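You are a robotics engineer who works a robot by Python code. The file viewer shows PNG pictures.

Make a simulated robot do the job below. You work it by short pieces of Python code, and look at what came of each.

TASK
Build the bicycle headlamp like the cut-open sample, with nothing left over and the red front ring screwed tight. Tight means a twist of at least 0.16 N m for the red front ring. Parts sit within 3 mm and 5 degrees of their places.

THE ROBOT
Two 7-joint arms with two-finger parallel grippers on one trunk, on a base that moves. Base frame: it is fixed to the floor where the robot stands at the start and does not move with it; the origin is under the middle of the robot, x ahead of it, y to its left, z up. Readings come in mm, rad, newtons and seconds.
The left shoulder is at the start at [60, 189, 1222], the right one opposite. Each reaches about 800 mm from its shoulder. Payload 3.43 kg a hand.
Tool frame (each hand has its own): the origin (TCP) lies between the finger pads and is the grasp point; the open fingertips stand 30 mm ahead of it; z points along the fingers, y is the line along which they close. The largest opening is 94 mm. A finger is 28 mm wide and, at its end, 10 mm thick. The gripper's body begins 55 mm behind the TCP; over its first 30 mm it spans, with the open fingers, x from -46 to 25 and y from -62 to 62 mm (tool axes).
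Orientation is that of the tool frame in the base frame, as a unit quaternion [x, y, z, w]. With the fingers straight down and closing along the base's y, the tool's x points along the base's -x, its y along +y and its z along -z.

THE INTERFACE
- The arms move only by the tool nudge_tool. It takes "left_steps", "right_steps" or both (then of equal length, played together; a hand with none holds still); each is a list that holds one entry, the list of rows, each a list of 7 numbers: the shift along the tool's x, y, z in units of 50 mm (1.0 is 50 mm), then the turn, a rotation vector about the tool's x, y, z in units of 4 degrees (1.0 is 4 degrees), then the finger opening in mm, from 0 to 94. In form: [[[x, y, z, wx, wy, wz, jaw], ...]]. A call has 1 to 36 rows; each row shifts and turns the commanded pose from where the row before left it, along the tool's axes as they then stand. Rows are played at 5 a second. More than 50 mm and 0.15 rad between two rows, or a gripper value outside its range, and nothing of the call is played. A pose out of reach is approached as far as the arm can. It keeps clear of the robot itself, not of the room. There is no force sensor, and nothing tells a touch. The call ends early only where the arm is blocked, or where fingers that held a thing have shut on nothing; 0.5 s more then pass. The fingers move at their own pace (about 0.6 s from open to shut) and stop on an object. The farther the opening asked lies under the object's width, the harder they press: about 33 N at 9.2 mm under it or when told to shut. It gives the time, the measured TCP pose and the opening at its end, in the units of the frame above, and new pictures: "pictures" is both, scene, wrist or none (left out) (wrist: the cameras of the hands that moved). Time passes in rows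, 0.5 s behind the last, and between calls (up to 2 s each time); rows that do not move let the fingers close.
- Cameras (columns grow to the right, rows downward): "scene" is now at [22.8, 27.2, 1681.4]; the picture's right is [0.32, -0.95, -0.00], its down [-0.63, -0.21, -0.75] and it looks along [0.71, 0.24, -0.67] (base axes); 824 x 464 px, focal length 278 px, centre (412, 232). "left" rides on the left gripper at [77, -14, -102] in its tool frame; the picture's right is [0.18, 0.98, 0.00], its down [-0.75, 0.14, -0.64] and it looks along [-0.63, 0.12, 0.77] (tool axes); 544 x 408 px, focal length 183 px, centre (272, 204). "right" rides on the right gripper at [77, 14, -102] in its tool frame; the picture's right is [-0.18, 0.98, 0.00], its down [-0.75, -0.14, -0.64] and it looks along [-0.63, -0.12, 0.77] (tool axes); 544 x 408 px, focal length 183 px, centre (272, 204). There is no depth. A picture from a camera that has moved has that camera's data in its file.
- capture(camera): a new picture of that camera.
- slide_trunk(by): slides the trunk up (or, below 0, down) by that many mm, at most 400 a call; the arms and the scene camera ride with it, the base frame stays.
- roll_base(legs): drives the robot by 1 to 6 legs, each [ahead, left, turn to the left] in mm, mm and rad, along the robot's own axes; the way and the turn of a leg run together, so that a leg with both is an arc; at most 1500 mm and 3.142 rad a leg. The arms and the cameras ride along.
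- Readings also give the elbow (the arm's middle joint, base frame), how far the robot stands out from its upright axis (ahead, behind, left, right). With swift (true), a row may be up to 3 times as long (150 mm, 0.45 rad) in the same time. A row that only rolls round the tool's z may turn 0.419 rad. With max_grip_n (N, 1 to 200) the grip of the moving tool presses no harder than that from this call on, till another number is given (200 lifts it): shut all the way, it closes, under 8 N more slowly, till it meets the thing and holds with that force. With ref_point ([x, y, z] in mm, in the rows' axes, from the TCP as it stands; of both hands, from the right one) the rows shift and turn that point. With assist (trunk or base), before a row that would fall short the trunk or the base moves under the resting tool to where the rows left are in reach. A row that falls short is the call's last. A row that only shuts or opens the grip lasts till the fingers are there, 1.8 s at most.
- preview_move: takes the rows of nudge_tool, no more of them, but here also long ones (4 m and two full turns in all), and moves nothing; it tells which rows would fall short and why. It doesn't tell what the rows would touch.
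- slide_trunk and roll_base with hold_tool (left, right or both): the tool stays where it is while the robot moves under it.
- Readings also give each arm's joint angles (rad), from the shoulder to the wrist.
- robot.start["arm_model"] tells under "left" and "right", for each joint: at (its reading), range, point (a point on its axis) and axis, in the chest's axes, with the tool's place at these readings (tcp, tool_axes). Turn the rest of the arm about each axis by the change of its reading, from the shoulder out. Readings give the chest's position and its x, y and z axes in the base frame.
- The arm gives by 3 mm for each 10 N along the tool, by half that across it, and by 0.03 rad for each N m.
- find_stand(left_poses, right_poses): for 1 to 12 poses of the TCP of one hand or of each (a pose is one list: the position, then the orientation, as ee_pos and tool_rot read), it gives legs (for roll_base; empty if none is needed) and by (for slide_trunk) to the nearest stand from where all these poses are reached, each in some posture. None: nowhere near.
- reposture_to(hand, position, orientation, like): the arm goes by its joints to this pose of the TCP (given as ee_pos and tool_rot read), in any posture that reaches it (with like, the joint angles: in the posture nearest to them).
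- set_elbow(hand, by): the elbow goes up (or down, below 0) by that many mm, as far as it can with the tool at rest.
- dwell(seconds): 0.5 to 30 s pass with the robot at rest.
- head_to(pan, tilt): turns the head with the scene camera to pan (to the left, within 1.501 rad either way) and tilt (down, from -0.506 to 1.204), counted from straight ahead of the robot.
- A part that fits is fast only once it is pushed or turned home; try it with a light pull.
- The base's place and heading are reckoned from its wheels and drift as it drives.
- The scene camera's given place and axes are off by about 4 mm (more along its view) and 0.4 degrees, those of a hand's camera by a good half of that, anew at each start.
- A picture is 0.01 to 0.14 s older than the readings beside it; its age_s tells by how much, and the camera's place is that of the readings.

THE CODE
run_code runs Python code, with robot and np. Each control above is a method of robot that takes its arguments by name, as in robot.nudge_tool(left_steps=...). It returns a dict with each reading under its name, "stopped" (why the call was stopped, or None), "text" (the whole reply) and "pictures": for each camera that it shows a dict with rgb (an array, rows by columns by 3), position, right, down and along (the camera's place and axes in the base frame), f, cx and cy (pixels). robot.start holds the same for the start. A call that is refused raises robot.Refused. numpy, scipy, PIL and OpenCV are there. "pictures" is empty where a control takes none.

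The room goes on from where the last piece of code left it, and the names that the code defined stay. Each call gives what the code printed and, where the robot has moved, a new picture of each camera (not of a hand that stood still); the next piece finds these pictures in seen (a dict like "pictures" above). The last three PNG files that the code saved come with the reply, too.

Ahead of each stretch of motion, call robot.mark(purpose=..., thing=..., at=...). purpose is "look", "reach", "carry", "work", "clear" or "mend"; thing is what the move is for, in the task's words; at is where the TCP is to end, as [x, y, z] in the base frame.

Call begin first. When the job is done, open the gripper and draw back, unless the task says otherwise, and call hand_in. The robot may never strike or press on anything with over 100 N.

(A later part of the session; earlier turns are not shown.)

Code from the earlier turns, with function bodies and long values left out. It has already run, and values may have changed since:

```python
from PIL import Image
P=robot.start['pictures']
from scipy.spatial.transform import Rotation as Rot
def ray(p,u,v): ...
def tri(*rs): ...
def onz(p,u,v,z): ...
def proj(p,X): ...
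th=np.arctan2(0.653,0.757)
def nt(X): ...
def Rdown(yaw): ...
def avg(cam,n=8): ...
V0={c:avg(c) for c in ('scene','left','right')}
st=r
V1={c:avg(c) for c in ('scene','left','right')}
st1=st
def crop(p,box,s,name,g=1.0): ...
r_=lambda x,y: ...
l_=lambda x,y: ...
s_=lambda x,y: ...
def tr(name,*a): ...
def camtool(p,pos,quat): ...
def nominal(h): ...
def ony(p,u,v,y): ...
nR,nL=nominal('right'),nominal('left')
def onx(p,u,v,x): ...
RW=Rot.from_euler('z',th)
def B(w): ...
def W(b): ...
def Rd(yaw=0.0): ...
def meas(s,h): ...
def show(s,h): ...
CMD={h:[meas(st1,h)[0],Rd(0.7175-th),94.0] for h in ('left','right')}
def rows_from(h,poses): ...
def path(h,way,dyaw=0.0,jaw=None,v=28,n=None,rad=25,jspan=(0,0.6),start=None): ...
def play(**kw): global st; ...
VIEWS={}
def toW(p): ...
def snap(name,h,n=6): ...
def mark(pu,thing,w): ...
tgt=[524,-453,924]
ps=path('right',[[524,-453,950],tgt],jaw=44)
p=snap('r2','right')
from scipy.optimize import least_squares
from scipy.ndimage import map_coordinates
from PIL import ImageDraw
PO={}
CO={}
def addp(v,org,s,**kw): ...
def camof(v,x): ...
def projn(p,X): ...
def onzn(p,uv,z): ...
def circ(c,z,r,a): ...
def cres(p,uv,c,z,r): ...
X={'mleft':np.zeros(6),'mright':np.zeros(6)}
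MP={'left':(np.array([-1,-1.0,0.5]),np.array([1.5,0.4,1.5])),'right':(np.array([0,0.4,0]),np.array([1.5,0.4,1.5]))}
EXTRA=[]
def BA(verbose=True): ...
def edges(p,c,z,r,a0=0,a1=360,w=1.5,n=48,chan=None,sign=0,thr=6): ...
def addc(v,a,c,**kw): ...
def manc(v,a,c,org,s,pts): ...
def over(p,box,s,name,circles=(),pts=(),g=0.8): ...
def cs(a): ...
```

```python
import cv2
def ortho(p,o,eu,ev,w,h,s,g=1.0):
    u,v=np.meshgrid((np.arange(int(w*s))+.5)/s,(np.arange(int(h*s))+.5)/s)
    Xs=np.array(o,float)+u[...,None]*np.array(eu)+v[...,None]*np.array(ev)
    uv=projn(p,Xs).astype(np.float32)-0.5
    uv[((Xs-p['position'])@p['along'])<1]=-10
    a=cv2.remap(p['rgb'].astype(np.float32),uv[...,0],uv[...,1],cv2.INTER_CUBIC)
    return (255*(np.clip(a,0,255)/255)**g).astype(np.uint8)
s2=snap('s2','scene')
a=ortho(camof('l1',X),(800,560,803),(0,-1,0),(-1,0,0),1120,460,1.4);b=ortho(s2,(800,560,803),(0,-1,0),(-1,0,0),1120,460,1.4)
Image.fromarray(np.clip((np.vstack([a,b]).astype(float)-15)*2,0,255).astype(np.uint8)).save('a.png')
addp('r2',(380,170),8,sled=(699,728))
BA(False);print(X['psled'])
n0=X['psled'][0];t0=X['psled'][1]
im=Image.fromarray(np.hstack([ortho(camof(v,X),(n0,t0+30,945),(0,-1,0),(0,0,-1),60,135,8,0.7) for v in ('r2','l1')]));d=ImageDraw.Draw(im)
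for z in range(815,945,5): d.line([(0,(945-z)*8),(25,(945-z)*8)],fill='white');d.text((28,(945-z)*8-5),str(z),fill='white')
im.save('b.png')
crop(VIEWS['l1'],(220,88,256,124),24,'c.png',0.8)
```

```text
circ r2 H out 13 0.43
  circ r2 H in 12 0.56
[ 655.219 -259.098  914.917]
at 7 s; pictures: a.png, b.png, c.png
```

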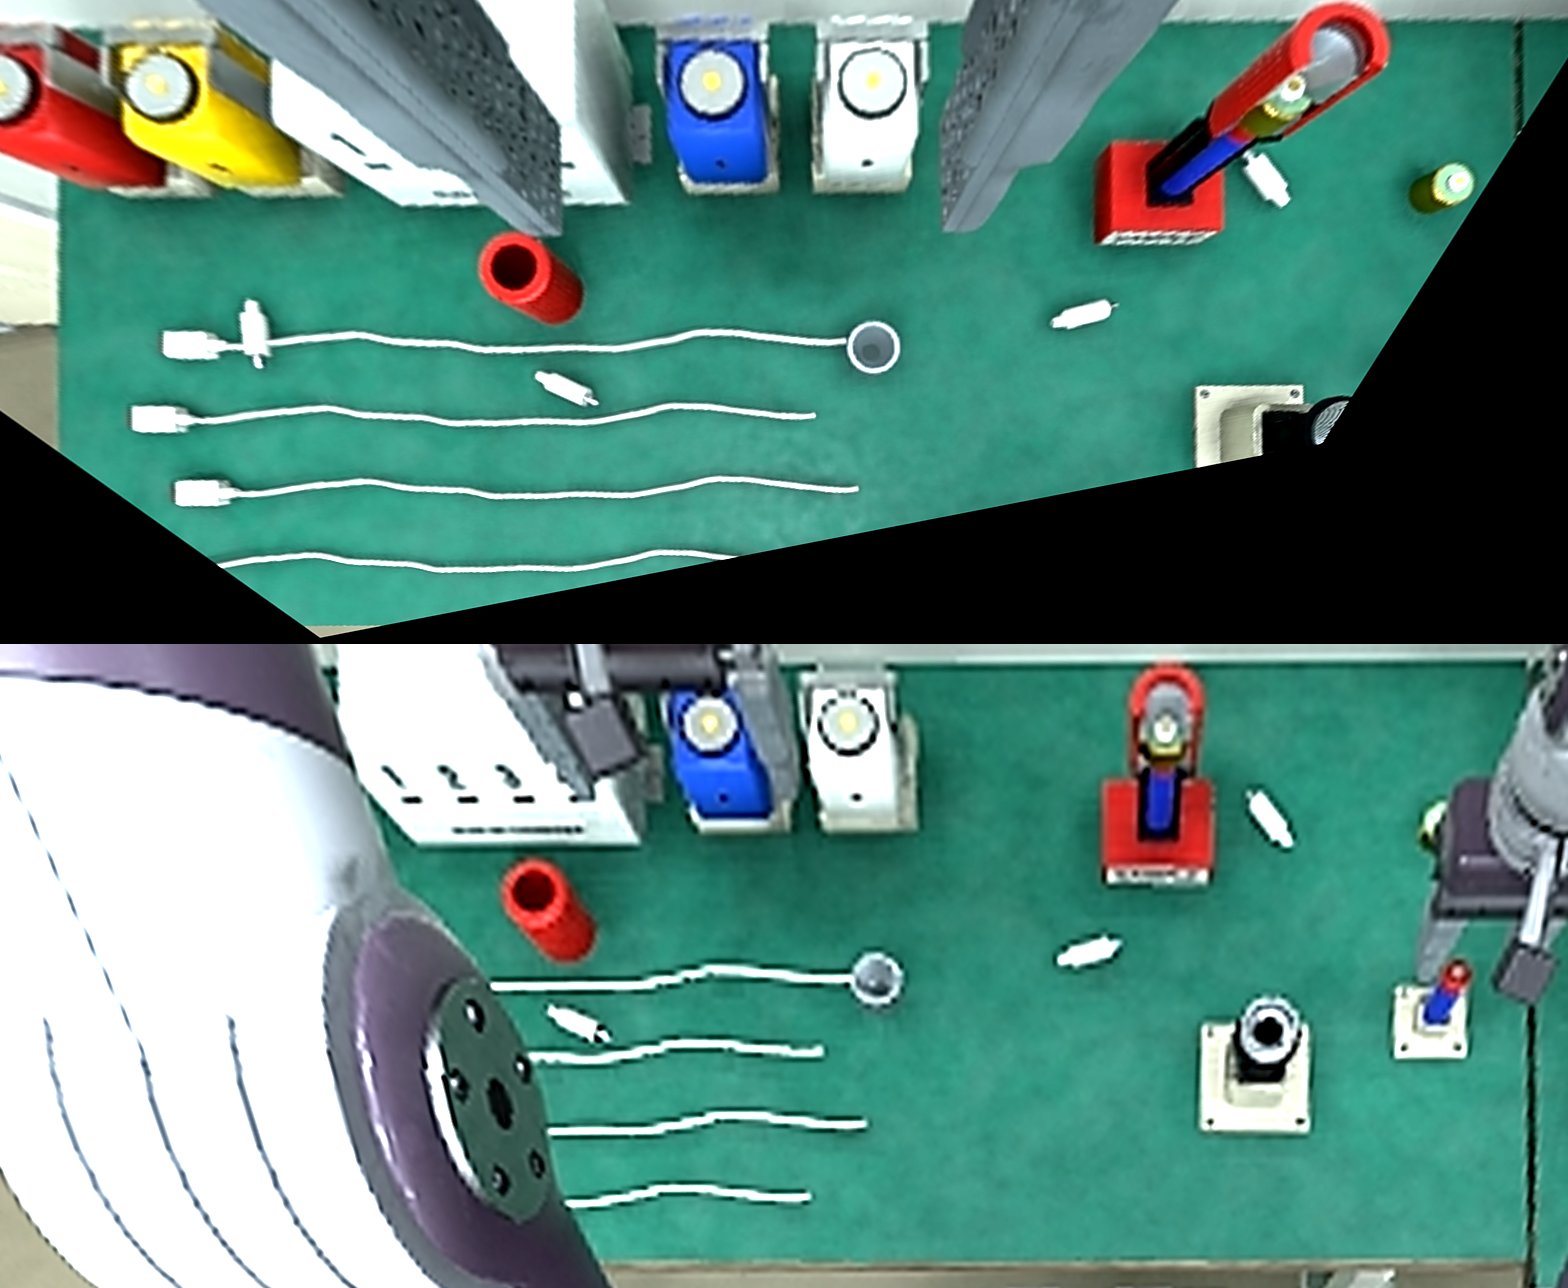

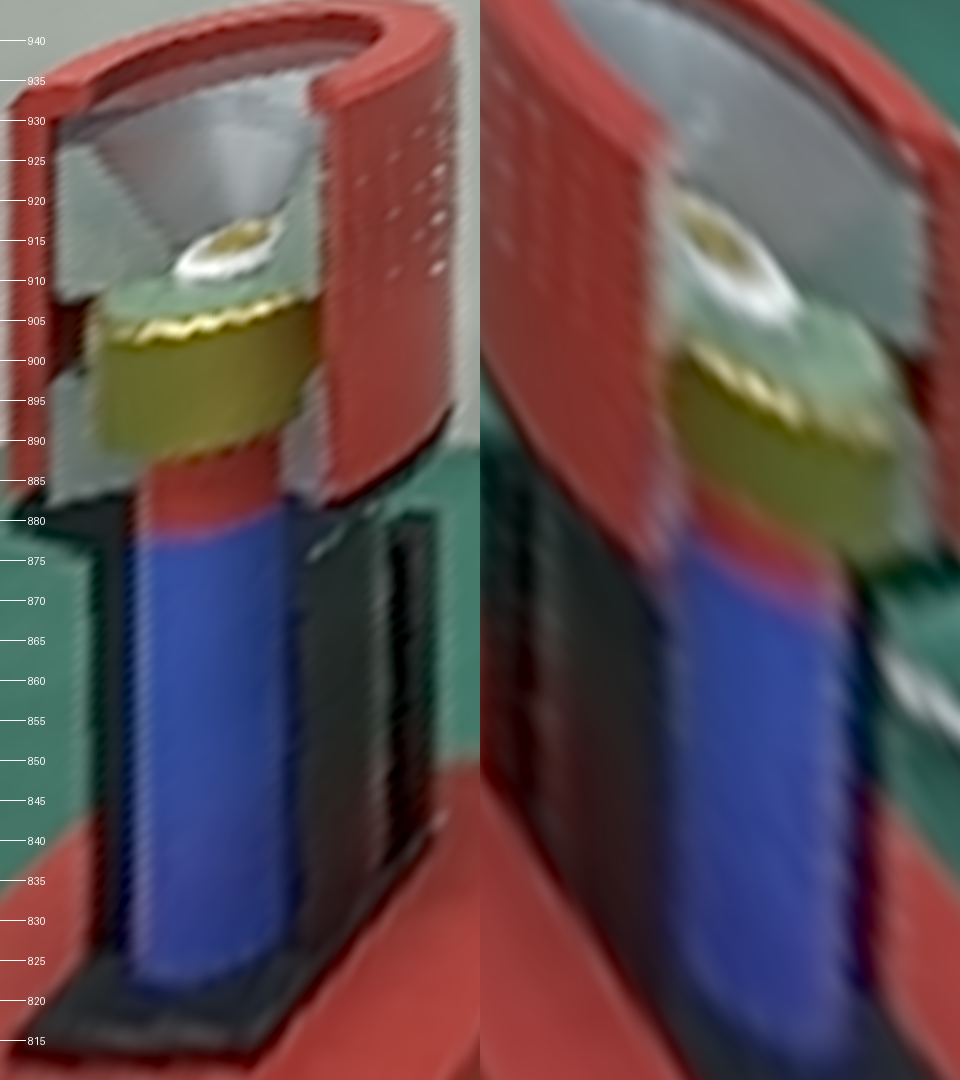

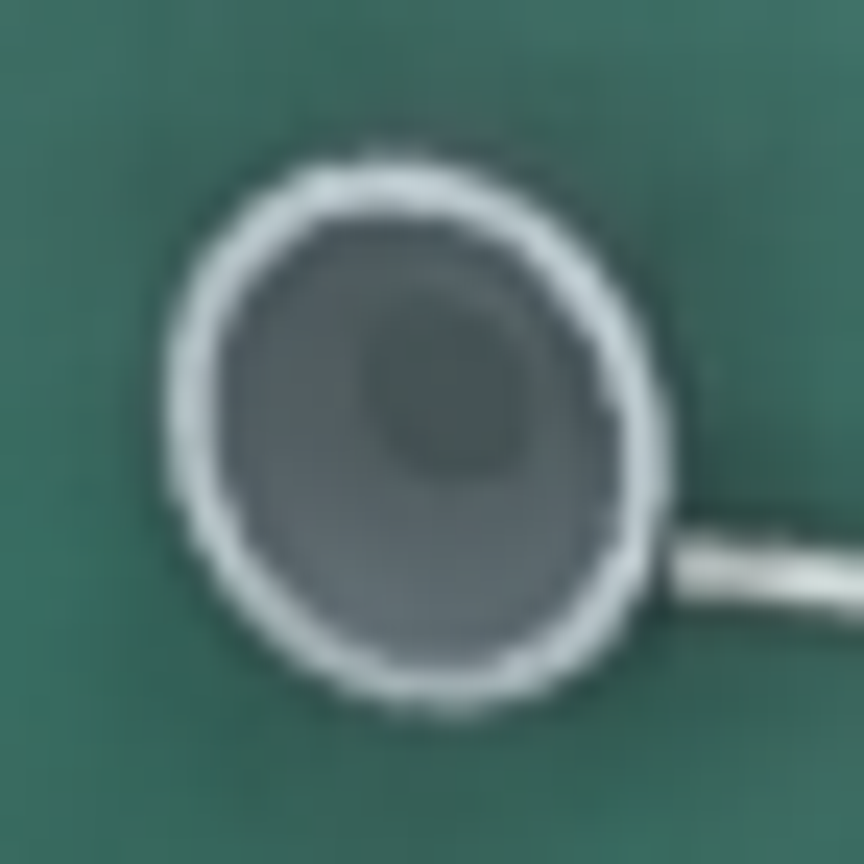

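```python
def toolcam(h):
    nm=nominal(h);m=X['m'+h];M=Rot.from_rotvec(m[3:]*1e-3)
    return dict(nm,position=nm['position']+m[:3],right=M.apply(nm['right']),down=M.apply(nm['down']),along=M.apply(nm['along']))
tc=toolcam('right')
def fing(tc,obs,sgn):
    rs=[]
    for uv,j in obs:
        o,d=ray(tc,*uv);rs.append((o-np.array([0,sgn*j/2,0]),d))
    return rs
ra=fing(tc,[((110+397/4,130+154/4),94),((200+313/8,90+585/8),44.2)],-1);rb=fing(tc,[((110+889/4,130+74/4),94),((200+787/8,90+508/8),44.2)],1)
print(tri(*ra),tri(*rb),tri(*fing(tc,[((110+443/4,130+262/4),94),((200+388/8,90+805/8),44.2)],-1)))
off=camof('r2',X)['tcp']-VIEWS['r2']['cmd'][0];print(off,X['aC'],X['cCtop'])
g=np.r_[X['aC'],887]-off
mark('reach','cell',g)
play(right=path('right',[g+[0,0,18],g],v=14,rad=10))
p=snap('r3','right')
over(camof('r3',{**X,'vr3':np.zeros(6)}),(200,90,340,230),8,'a.png',cs('C'))
crop(p,(370,0,544,170),7,'b.png',0.8)
```

```text
(array([15.432, -0.678, 28.76 ]), [0.1, 0.1]) (array([15.206,  1.526, 27.648]), [0.3, 0.3]) (array([-8.841,  0.798, 24.385]), [0.3, 0.3])
[-1.24   0.642  1.717] [ 527.331 -453.828] [868.678   9.311]
right t 7.9 stop None pos [ 526.8 -454.1  886. ] cmd [ 528.6 -454.5  885.3] rot err [0.001 0.004 0.   ] jaw 44.2 J [0.14, 0.789, 0.471, 1.67, -0.003, 0.215, -0.136] chest [220.4, -95.9, 1221.0]
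r3 cam [ 449.6 -440.   988.2] tcp from cam [ 526.7 -453.8  886.2]
at 8 s; pictures: scene, right, a.png, b.png
```

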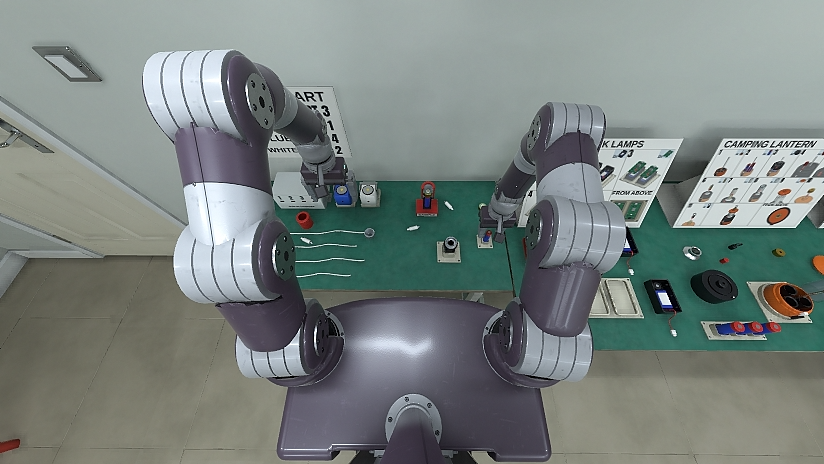

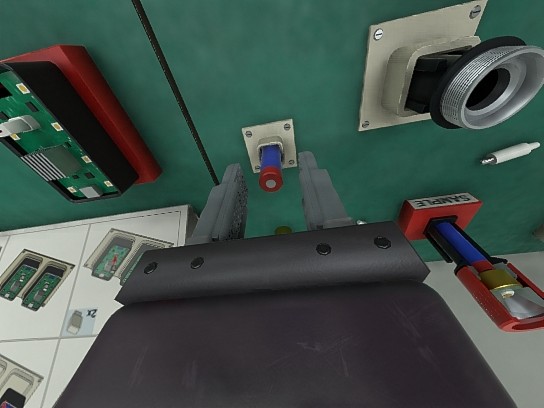

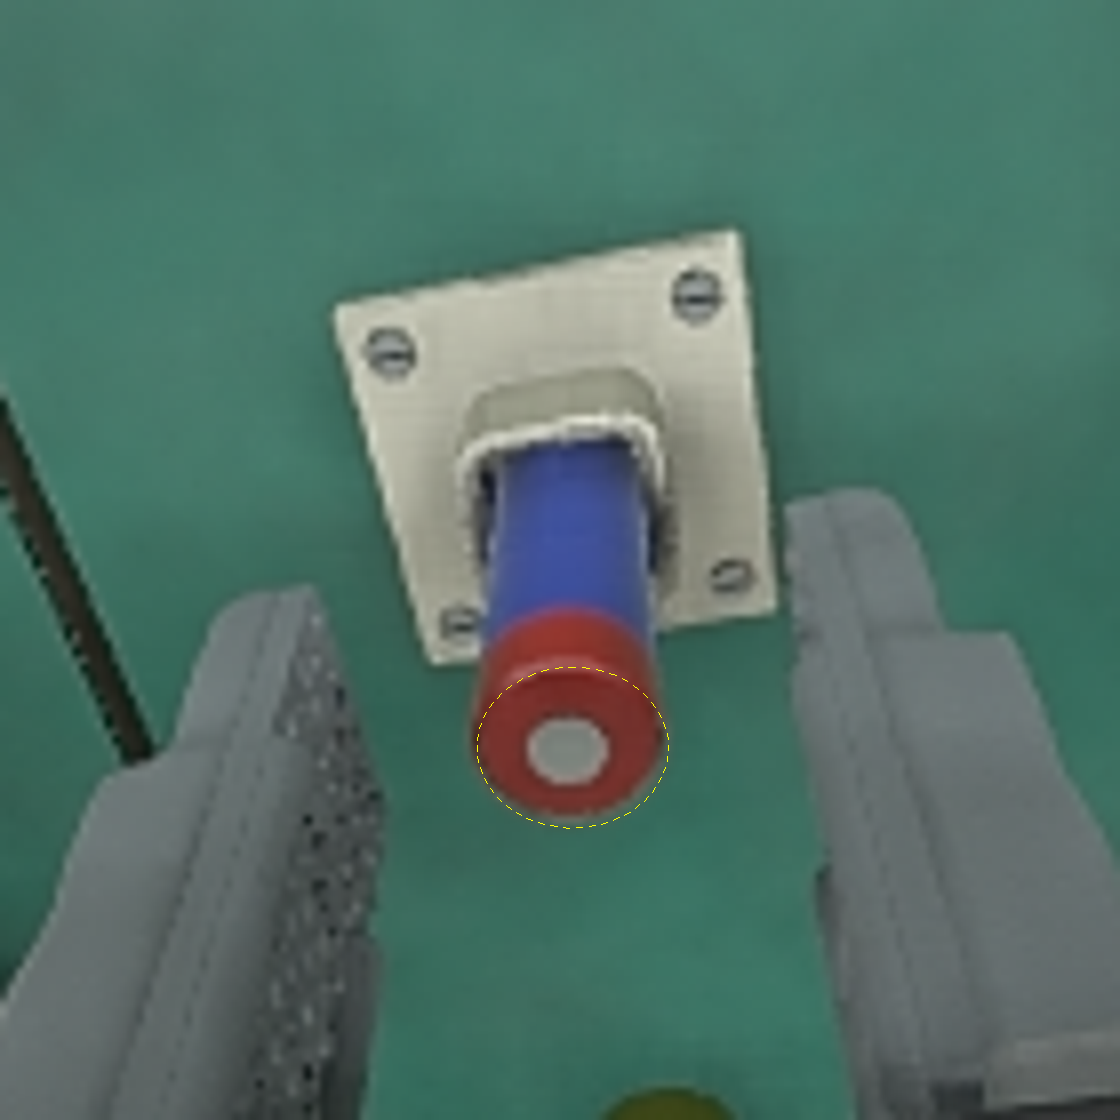

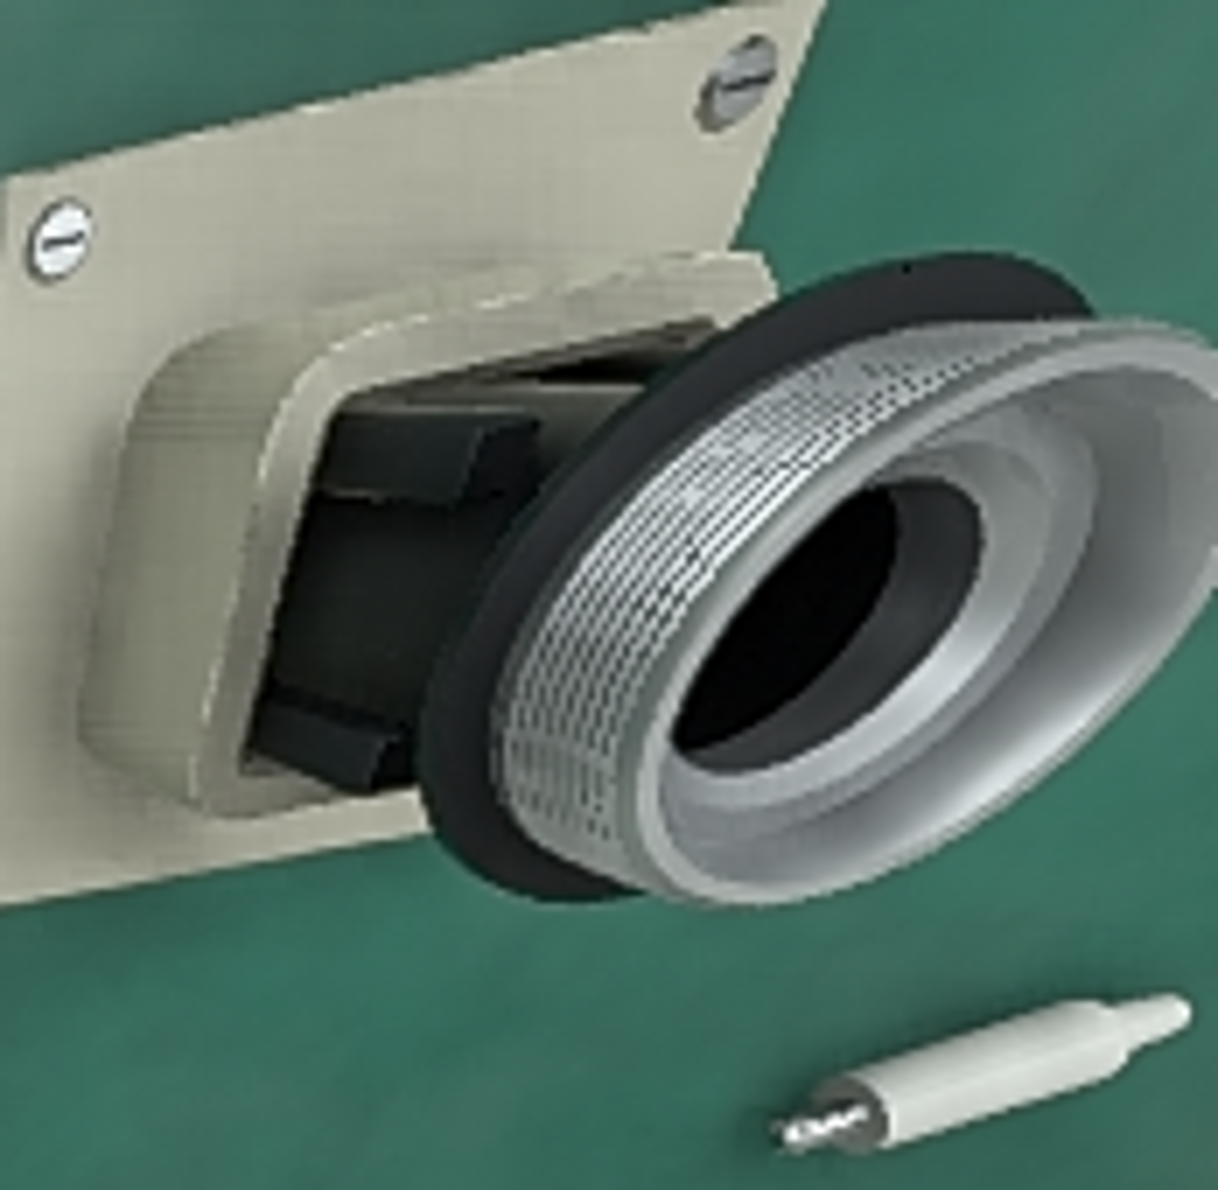

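```python
addp('r3',(200,90),8,cNR=(391,353),cNL=(697,297),cFL=(732,576),cFR=(459,625),ctop=(568,750))
addp('r2',(200,90),8,cFR=(472,532))
addp('r3',(370,0),7,hNL=(745,83),hNR=(63,240))
X['vr3']=np.zeros(6)
EXTRA[:]=[lambda x:(np.array([x['p'+k][2] for k in ('hNL','hNR','hFL')])-x['phFR'][2])/0.2,lambda x:(np.array([x['p'+k][2] for k in ('cNL','cNR','cFL')])-x['pcFR'][2])/0.2]
BA(False)
G=(1,1,1)
addc('r3','C','top',a0=-90,a1=90);addc('r2','C','top',a0=-90,a1=90)
addc('r2','H','out',a0=-10,a1=170,chan=G,sign=-1);addc('r3','H','out',a0=-10,a1=150,chan=G,sign=-1);addc('r1','H','out',a0=-60,a1=70,chan=G,sign=-1)
del CO[('r2','H','in')]
X['cHfl']=np.array([870,21.]);X['cHb1']=np.array([870,11.]);X['cHb2']=np.array([866,10.]);X['cHseat']=np.array([877,14.])
manc('r3','H','fl',(370,0),7,[(1060,270),(980,252),(880,262),(780,295),(425,700),(421,790),(450,860),(510,893),(580,902)])
manc('r2','H','fl',(350,10),8,[(820,335),(750,319),(690,323),(343,700),(352,790),(400,855),(470,880)])
manc('r3','H','b1',(370,0),7,[(920,478),(970,497),(982,545),(940,640),(850,725),(770,767),(710,770)])
manc('r2','H','b1',(350,10),8,[(720,505),(770,530),(780,580),(740,670),(680,730),(600,758),(555,740)])
manc('r3','H','b2',(370,0),7,[(898,520),(870,610),(800,690),(720,742)])
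manc('r2','H','b2',(350,10),8,[(728,560),(700,640),(640,710),(580,740)])
manc('r3','H','seat',(370,0),7,[(1070,415),(1098,480),(1060,580),(960,700),(850,790),(740,840)])
manc('r2','H','seat',(350,10),8,[(835,455),(866,520),(835,620),(750,730),(660,795),(580,818)])
BA(False)
for v in ('r2','r3'):
    addc(v,'H','b1',a0=10,a1=150,chan=G,sign=1)
    c=camof(v,X);CO[(v,'H','fl')]=np.vstack([edges(c,X['aH'],*X['cHfl'],a0=170,a1=200,chan=G,sign=1,n=10),edges(c,X['aH'],*X['cHfl'],a0=-50,a1=-20,chan=G,sign=1,n=10)])
BA(2)
over(camof('r3',X),(370,0,544,170),7,'b.png',cs('H'))
```

```text
circ r2 H out 13 0.44
  circ r2 H in 12 0.56
  circ r3 H fl 9 0.51
  circ r2 H fl 7 0.34
  circ r3 H seat 6 0.63
  circ r2 H seat 6 0.5
  circ r1 C top 4 0.25
  circ r3 H seat 6 0.64
  circ r2 H seat 6 0.49
mleft [-1.1  -0.94  0.95 -3.15  0.27  1.13]
mright [ 0.11  0.34 -0.45  1.88 -1.83 -1.61]
vl1 tcp [ 542.2   -3.1 1065.6] -cmd [0.8 0.4 0.7] rot [-0.5  1.5 -0.1]
vr1 tcp [ 420.8 -362.9  999. ] -cmd [-0.1  0.5 -0.6] rot [ 0.1  0.4 -0.3]
vr2 tcp [ 522.4 -452.5  925.4] -cmd [-1.6  0.5  1.4] rot [1.1 2.  1.7]
vr3 tcp [ 527.1 -453.9  886.4] -cmd [-1.5  0.6  1.1] rot [-0.2  3.1  1.1]
pcFL [ 545.06 -435.46  805.99]
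pcFR [ 545.7  -473.83  806.  ]
pcNL [ 507.49 -435.68  806.01]
pcNR [ 507.59 -473.67  806.01]
pctop [ 526.99 -454.62  870.62]
phFL [ 517.27 -297.95  807.23]
phFR [ 517.54 -361.91  807.18]
phNL [ 453.94 -297.82  807.17]
phNR [ 454.11 -361.73  807.18]
pkFL [ 523.17 -292.21  806.67]
pkFR [ 523.91 -367.31  807.48]
pkNL [ 448.05 -291.54  805.21]
pled [ 659.31 -459.83  821.94]
psled [ 655.19 -259.72  914.62]
aC [ 526.5  -454.55]
aH [ 486.01 -329.81]
cCtop [869.63   9.17]
cHb1 [875.03   9.67]
cHb2 [867.83  10.08]
cHfl [866.91  21.86]
cHout [883.51  17.31]
cHseat [875.66  14.96]
at 8 s; pictures: b.png
```

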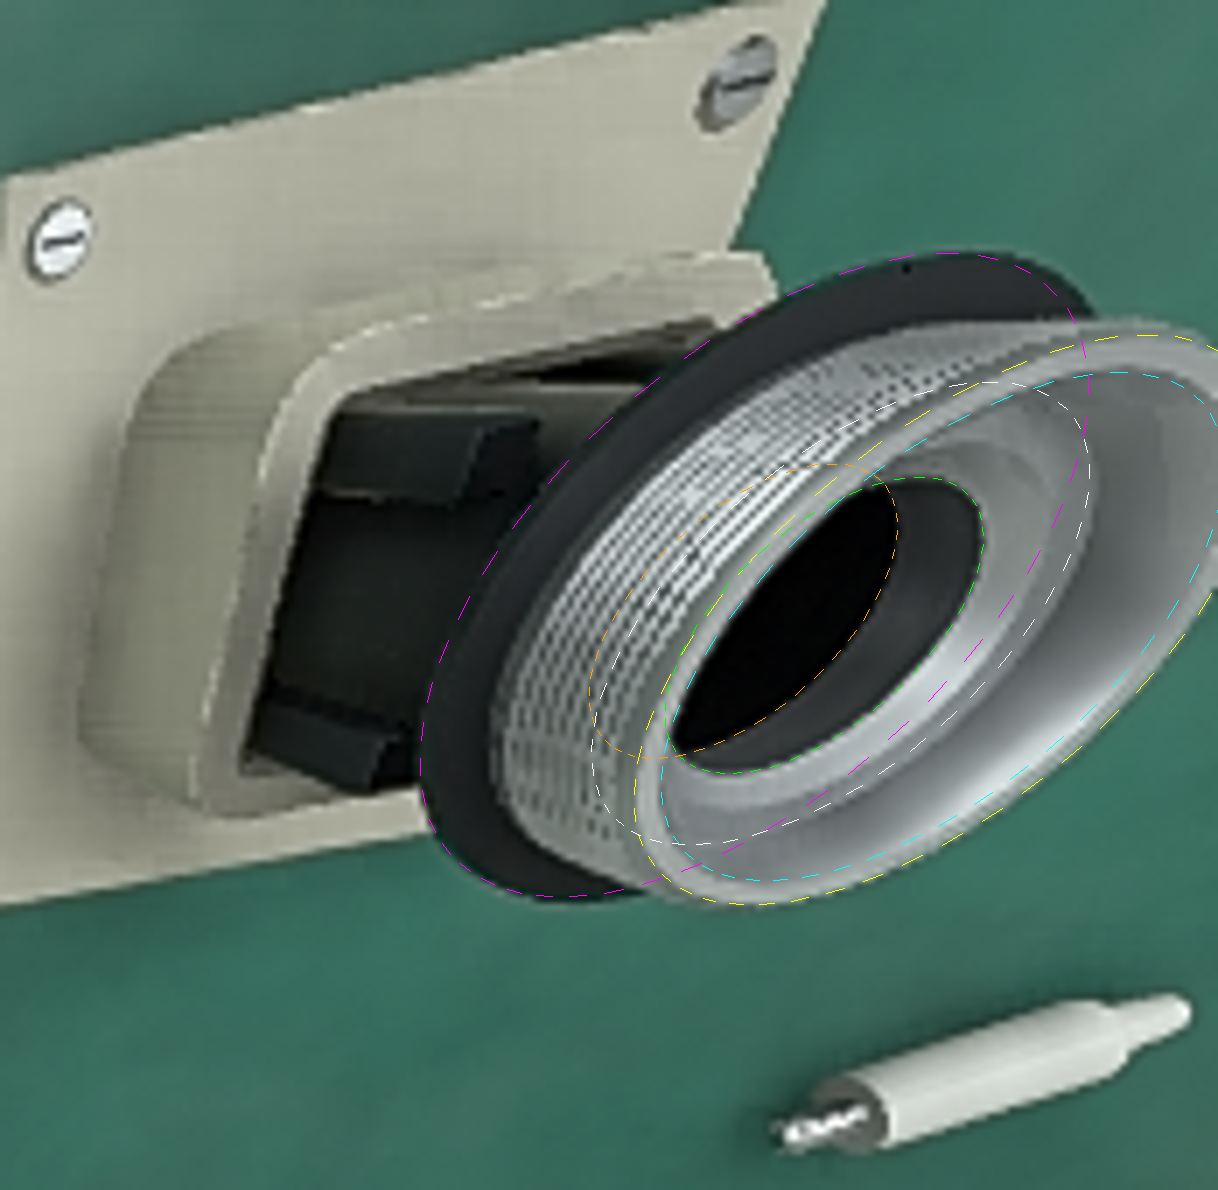

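```python
def grip(h,j,**kw):
    p,q,_=CMD[h];return play(**{h:[(p,q,j)]},**kw)
grip('right',0,max_grip_n=20)
p=snap('r4','right')
w=st['right_gripper_width']
if 14<w<20:
    g=CMD['right'][0]
    tgt=np.array([486.0+1.5+0.5,-329.8-0.6,976])
    mark('carry','cell',[486,-330,916])
    play(right=path('right',[g+[0,0,105],tgt+[0,0,18],tgt],v=30,rad=55))
    p5=snap('r5','right')
    crop(p5,(200,90,340,230),8,'b.png',0.8)
    pl=snap('l2','left');crop(pl,(0,0,110,80),8,'c.png',0.8)
crop(p,(200,90,340,230),8,'a.png',0.8)
```

```text
right t 9.2 stop None pos [ 526.4 -453.8  886.4] cmd [ 528.6 -454.5  885.3] rot err [-0.001  0.003  0.   ] jaw 17.3 J [0.14, 0.785, 0.471, 1.672, -0.009, 0.213, -0.131] chest [220.3, -96.0, 1220.9]
r4 cam [ 449.6 -439.8  988.2] tcp from cam [ 526.7 -453.6  886.2]
right t 11.9 stop None pos [ 486.7 -330.3  976.9] cmd [ 488.  -330.4  976. ] rot err [-0.001  0.004  0.   ] jaw 17.3 J [-0.225, 0.461, 0.466, 1.918, -0.002, 0.298, 0.225] chest [220.0, -95.6, 1220.9]
r5 cam [ 410.2 -315.3 1078.8] tcp from cam [ 487.3 -329.2  976.8]
l2 cam [ 466.5  -17.7 1168.3] tcp from cam [ 543.4   -3.  1066.3]
at 12 s; pictures: scene, right, b.png, c.png, a.png
```

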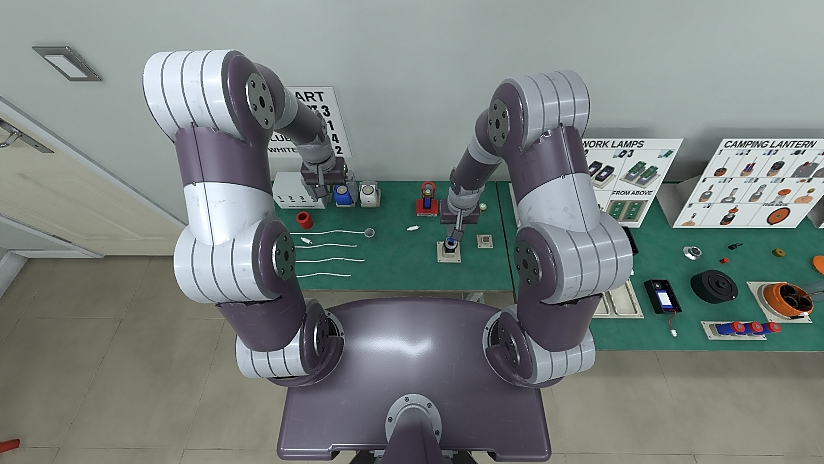

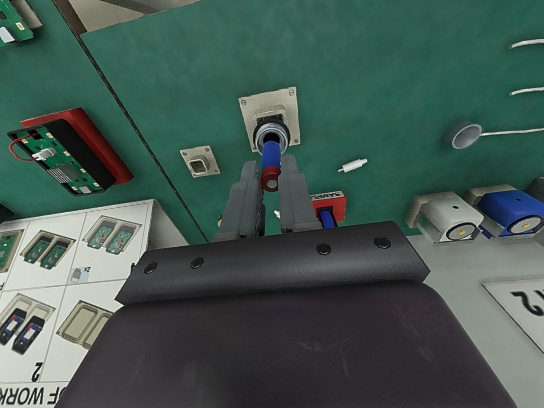

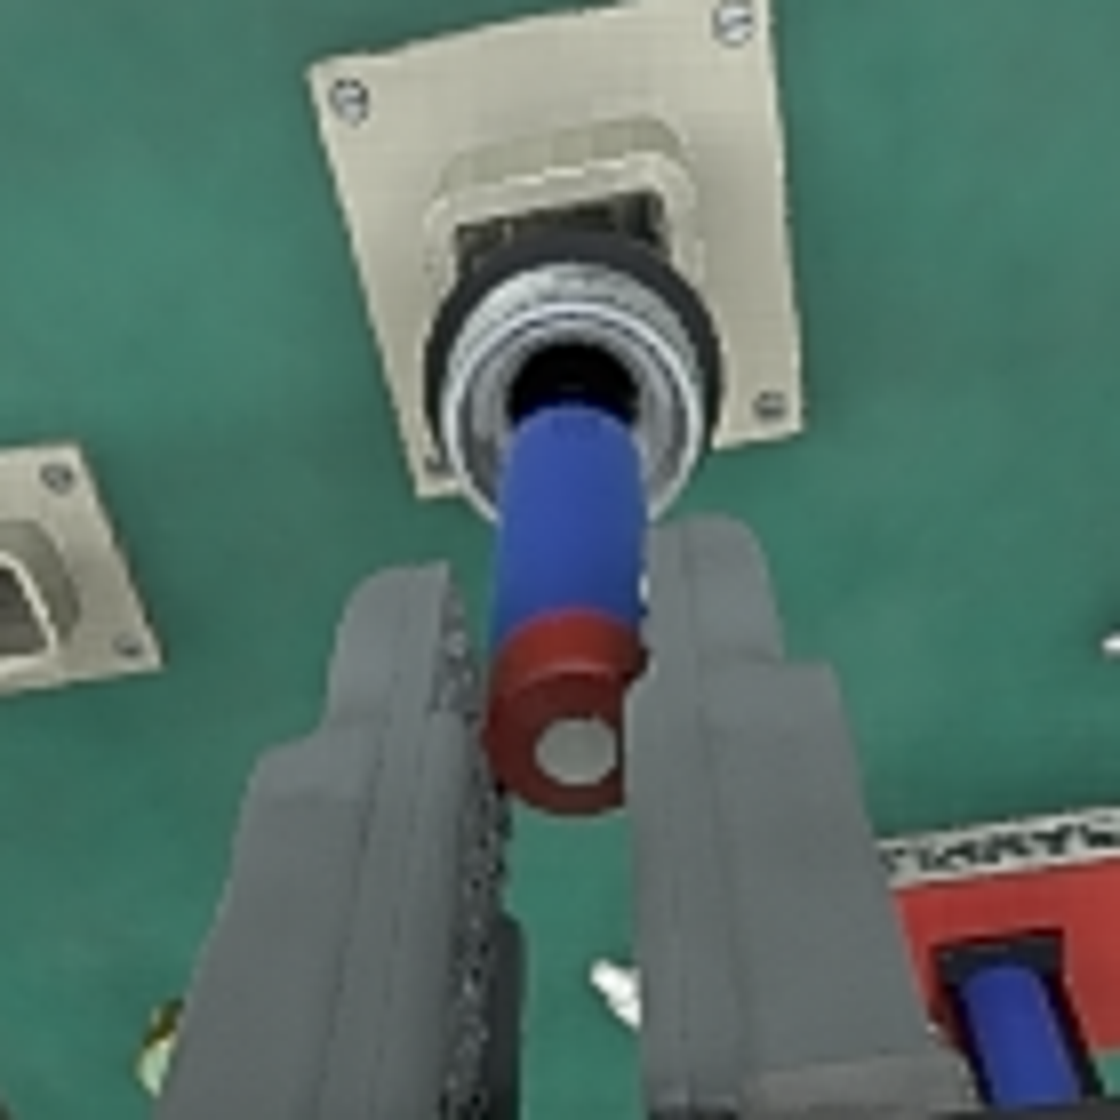

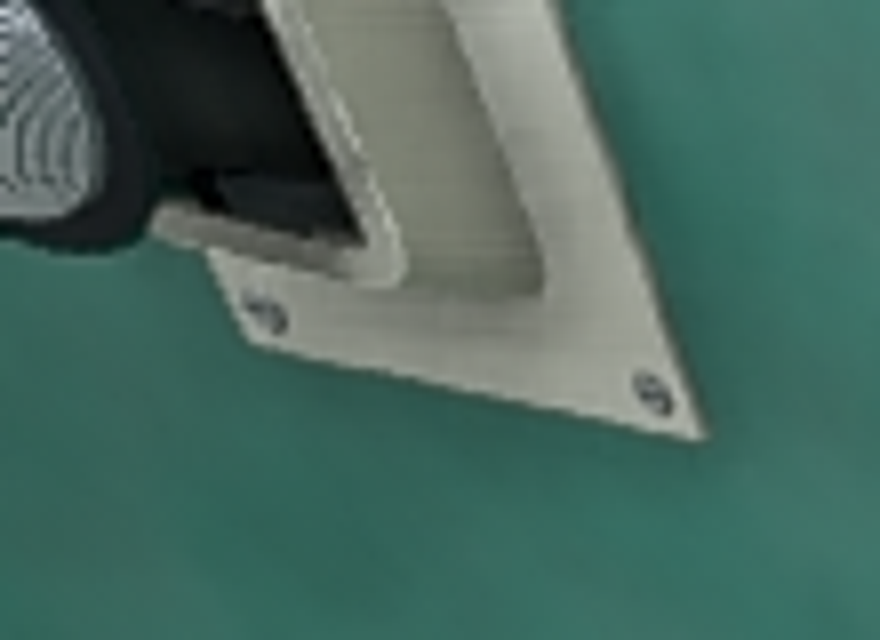

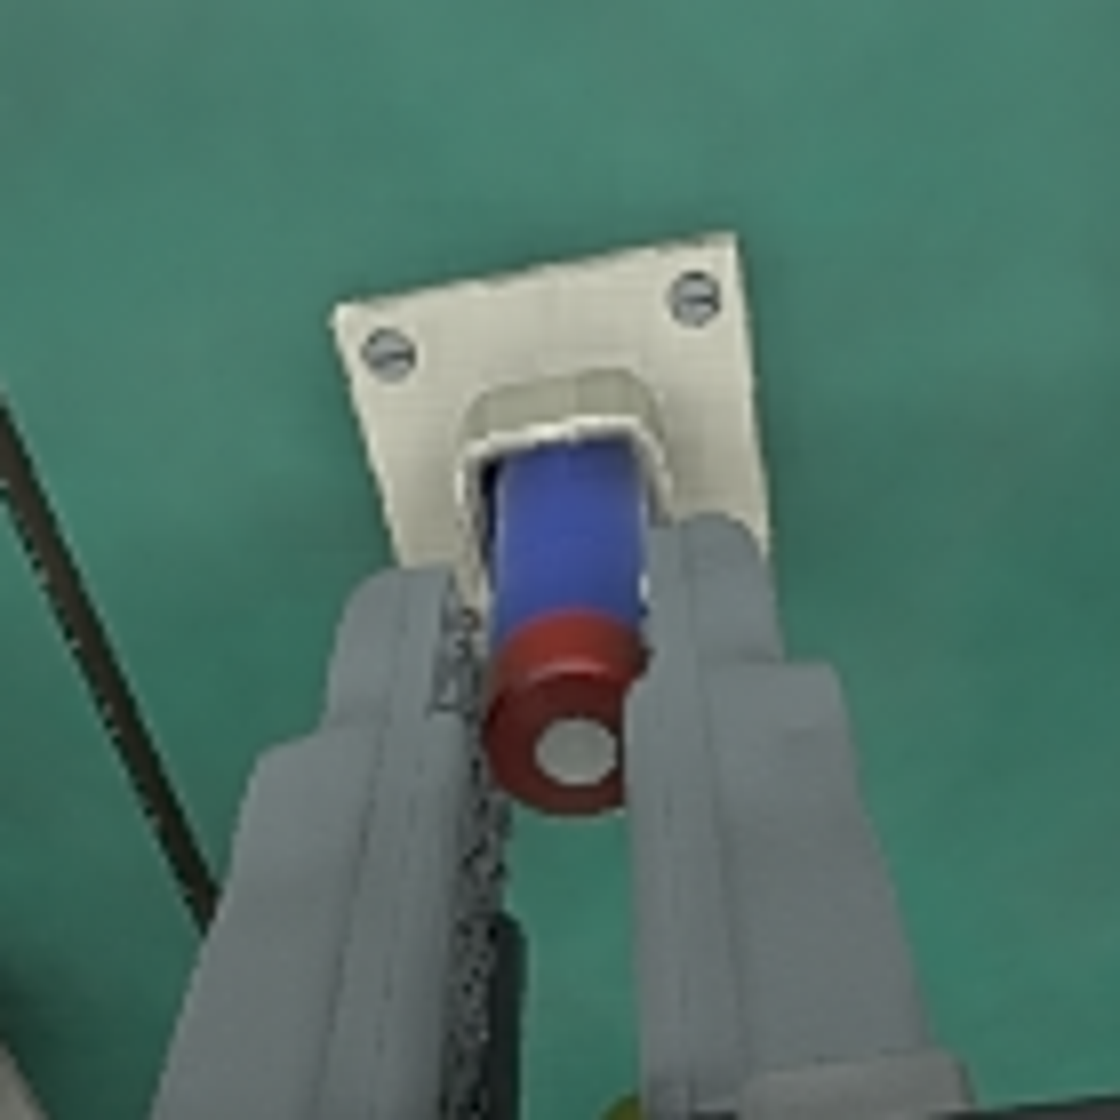

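```python
addp('r5',(200,90),8,hNR=(351,101),hNL=(733,21),hFL=(769,407),cNL=(59,476),cFL=(129,647),kFL=(803,431),kFR=(419,498),kNR=(308,68))
X['vr5']=np.zeros(6)
BA(False)
c=camof('r5',X)
CO[('r5','H','fl')]=edges(c,X['aH'],*X['cHfl'],a0=95,a1=255,chan=G,sign=1,n=24)
CO[('r5','H','b1')]=edges(c,X['aH'],*X['cHb1'],a0=100,a1=250,chan=G,sign=1,n=24)
del CO[('r2','H','seat')],CO[('r3','H','seat')]
BA()
c=camof('r5',X)
def fitc(c,uv,z,r,c0,freer=False):
    s=least_squares(lambda x:cres(c,uv,x[:2],z,x[2] if freer else r),np.r_[c0,r] if freer else np.array(c0,float),loss='soft_l1',f_scale=0.3);return s.x,np.sqrt((s.fun**2).mean())
zt=X['cCtop'][0]+c['tcp'][2]-camof('r3',X)['tcp'][2]
print('top',onz(c,200+576/8,90+750/8,zt+1))
uv=edges(c,X['aH'],zt-64.5,9.0,a0=120,a1=220,chan=(0,0,1),sign=-1,w=2.5)
print('bottom',zt-64.5,fitc(c,uv,zt-64.5,9.0,X['aH']))
over(c,(240,110,305,200),14,'a.png',[(X['aH'],zt,9.15),(X['aH'],zt-64.5,9.15),(X['aH'],*X['cHb1']),(X['aH'],*X['cHout'])],g=0.6)
```

```text
circ r1 C top 4 0.25
  circ r3 H seat 6 0.64
  circ r2 H seat 6 0.49
  circ r1 C top 4 0.25
  circ r5 H fl 16 0.5
  circ r5 H b1 23 0.62
mleft [-1.05 -0.99  1.23 -2.28  0.79  1.6 ]
mright [ 0.05  0.39 -0.74  2.25 -0.24 -2.09]
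vl1 tcp [ 542.2   -3.2 1065.6] -cmd [0.8 0.3 0.7] rot [-0.6  1.5 -0.1]
vr1 tcp [ 420.9 -363.   999. ] -cmd [-0.   0.4 -0.6] rot [-0.2  0.2 -0.4]
vr2 tcp [ 522.4 -452.6  925.3] -cmd [-1.6  0.4  1.3] rot [0.9 1.9 1.7]
vr3 tcp [ 527.  -454.   886.3] -cmd [-1.5  0.5  1. ] rot [-0.4  3.3  1.2]
vr5 tcp [ 486.9 -329.4  976.9] -cmd [-1.1  1.   0.9] rot [-0.8  4.1  1.5]
aC [ 526.07 -454.53]
aH [ 485.76 -329.95]
cCtop [870.11   9.14]
cHb1 [875.08   9.75]
cHb2 [868.02  10.05]
cHfl [867.12  21.84]
cHout [883.63  17.32]
top [ 486.575 -329.212  961.742]
bottom 896.2422466063251 (array([ 486.376, -330.023]), np.float64(0.14079447491539748))
at 12 s; pictures: a.png
```

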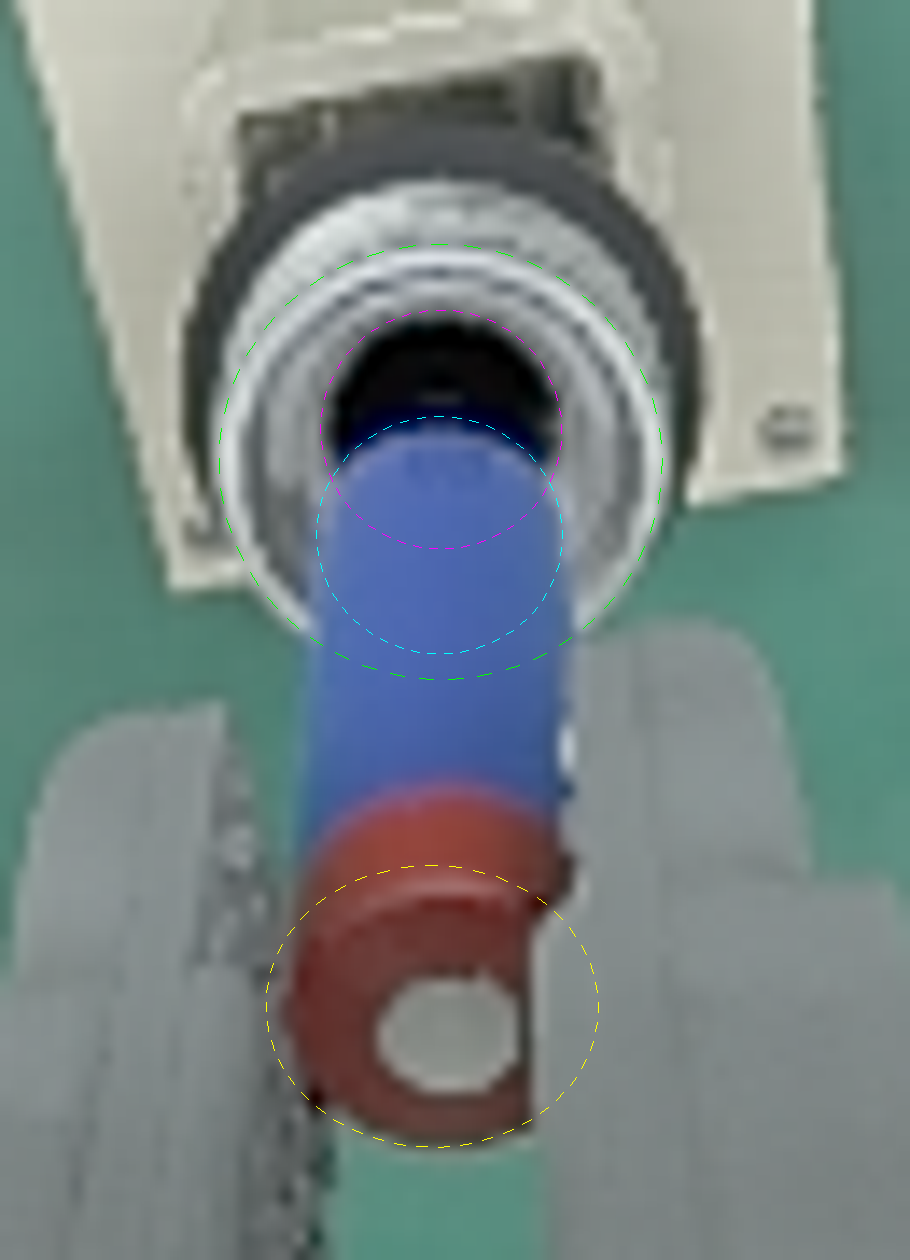

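```python
for k in [k for k in CO if k[2] in('b1','b2')]: del CO[k]
del CO[('r5','H','fl')]
CO[('r5','H','out')]=np.vstack([edges(c,X['aH'],*X['cHout'],a0=30,a1=60,chan=G,sign=-1,n=8),edges(c,X['aH'],*X['cHout'],a0=-80,a1=-50,chan=G,sign=-1,n=8)])
BA()
g=CMD['right'][0]+[-0.6,-0.3,0]
play(right=path('right',[g-[0,0,6],[g[0],g[1],914.3]],v=9,rad=3))
p=snap('r6','right');crop(p,(200,90,340,230),8,'a.png',0.8)
```

```text
circ r1 C top 4 0.25
mleft [-1.01 -0.98  1.11 -2.75  0.79  1.73]
mright [ 0.01  0.38 -0.62  1.34  0.11 -2.2 ]
vl1 tcp [ 542.2   -3.2 1065.6] -cmd [0.8 0.3 0.7] rot [-0.5  1.5 -0.1]
vr1 tcp [ 420.9 -363.   999.2] -cmd [-0.   0.4 -0.4] rot [-0.1  0.3 -0.6]
vr2 tcp [ 522.4 -452.6  925.4] -cmd [-1.6  0.4  1.4] rot [0.9 2.  1.8]
vr3 tcp [ 527.  -454.   886.4] -cmd [-1.6  0.5  1.1] rot [-0.2  3.5  1.2]
vr5 tcp [ 486.9 -329.4  976.6] -cmd [-1.1  1.   0.6] rot [-1.   3.8  1.6]
aC [ 526.17 -454.43]
aH [ 485.75 -329.79]
cCtop [869.8    9.16]
cHfl [867.06  21.85]
cHout [883.65  17.32]
right t 14.6 stop None pos [ 486.4 -330.7  915.3] cmd [ 487.4 -330.7  914.3] rot err [0.001 0.004 0.   ] jaw 17.3 J [-0.222, 0.625, 0.534, 1.824, 0.002, 0.161, 0.218] chest [219.9, -95.6, 1220.9]
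r6 cam [ 410.7 -316.6 1016.2] tcp from cam [ 487.8 -330.5  914.2]
at 15 s; pictures: scene, right, a.png
```

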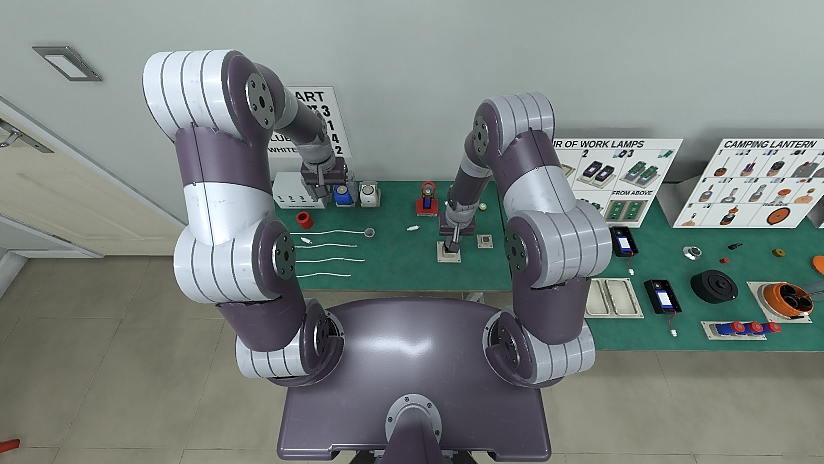

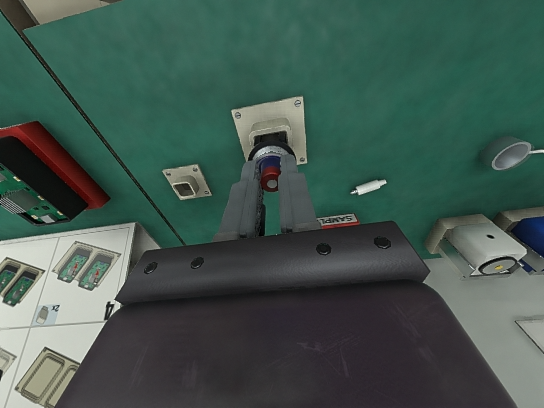

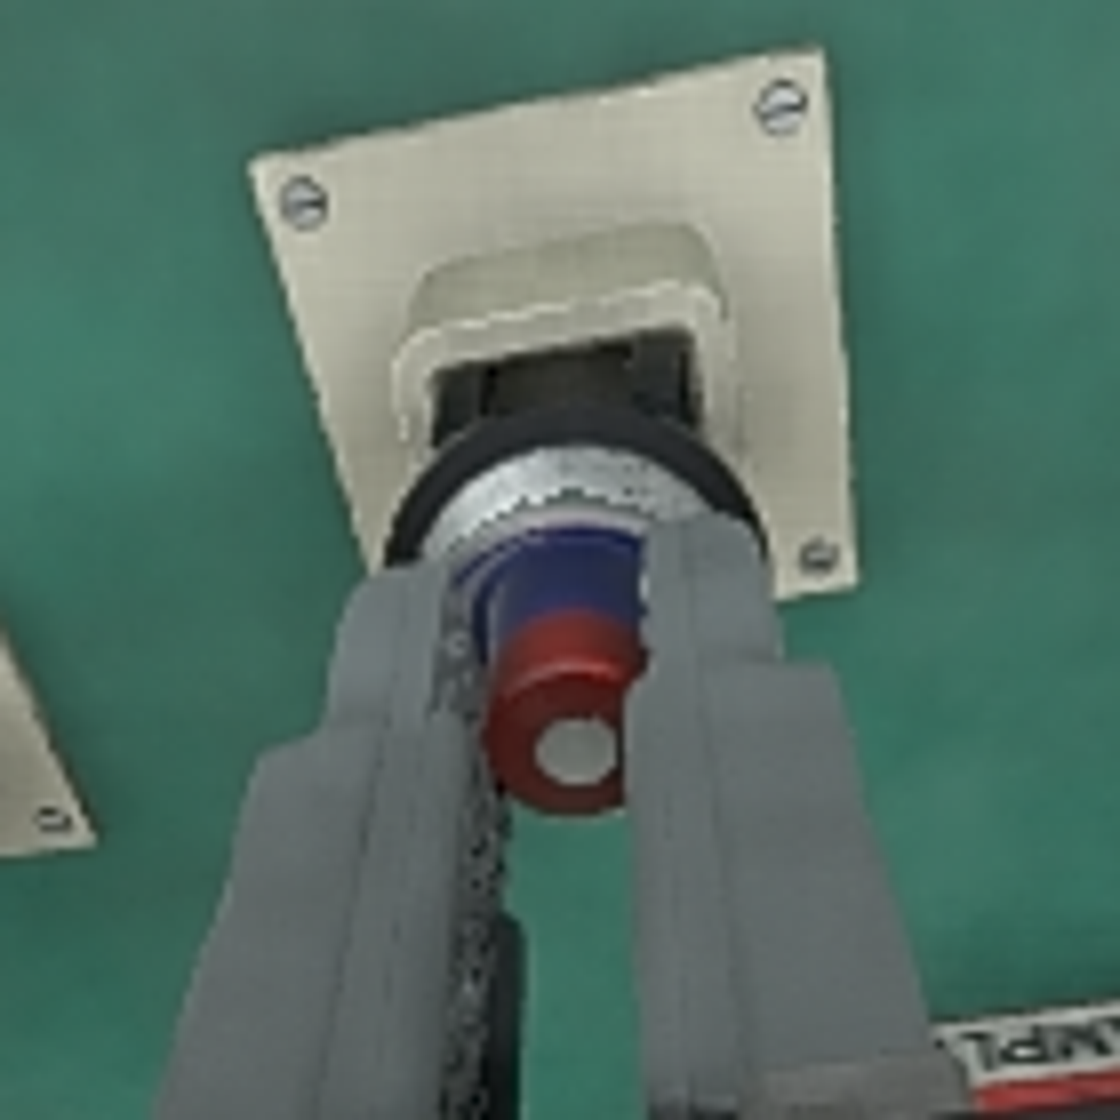

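```python
mark('clear','cell',[486,-330,935])
grip('right',52)
p=snap('r7','right');crop(p,(200,90,340,230),8,'a.png',0.8)
X['aP']=X['pled'][:2].copy();X['cPtop']=np.array([818,14.]);X['cPbot']=np.array([803,14.])
for v in ('r1','r2'):
    addc(v,'P','top',a0=-70,a1=70,chan=G,sign=-1) if v=='r2' else None
    addc(v,'P','bot',a0=110,a1=230,chan=(0,0,1),sign=1)
addc('l1','P','top',a0=-140,a1=0,chan=G,sign=-1,w=2.5);addc('l1','P','bot',a0=50,a1=180,chan=(0,0,1),sign=1,w=2.5)
BA()
ims=[over(camof('r2',X),(262,200,302,240),14,None,cs('P')),over(camof('l1',X),(0,107,40,147),14,None,cs('P'))]
Image.fromarray(np.hstack([np.array(i) for i in ims])).save('b.png')
```

```text
right t 15.1 stop None pos [ 486.3 -330.3  915.5] cmd [ 487.4 -330.7  914.3] rot err [-0.001  0.004  0.   ] jaw 52.3 J [-0.222, 0.625, 0.532, 1.824, 0.0, 0.164, 0.222] chest [219.8, -95.7, 1221.0]
r7 cam [ 410.7 -316.3 1016.5] tcp from cam [ 487.8 -330.1  914.5]
  circ r1 C top 4 0.26
  circ r2 P top 48 0.39
  circ l1 P top 45 0.49
mleft [-1.09 -1.01  1.08 -3.08  0.9   1.46]
mright [ 0.09  0.41 -0.59  1.57 -0.4  -2.06]
vl1 tcp [ 542.2   -3.2 1065.6] -cmd [0.8 0.3 0.7] rot [-0.5  1.6 -0.1]
vr1 tcp [ 420.9 -363.   999.2] -cmd [-0.1  0.4 -0.4] rot [-0.1  0.2 -0.5]
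vr2 tcp [ 522.4 -452.6  925.3] -cmd [-1.6  0.4  1.3] rot [0.9 2.1 1.7]
vr3 tcp [ 527.1 -454.   886.4] -cmd [-1.5  0.5  1.1] rot [-0.2  3.5  1.2]
vr5 tcp [ 486.9 -329.3  976.6] -cmd [-1.1  1.1  0.6] rot [-1.   3.8  1.6]
aC [ 526.17 -454.46]
aH [ 485.81 -329.78]
aP [ 659.31 -459.79]
cCtop [869.85   9.15]
cHfl [866.96  21.86]
cHout [883.56  17.33]
cPbot [803.77  13.35]
cPtop [818.43  13.11]
at 15 s; pictures: scene, right, a.png, b.png
```

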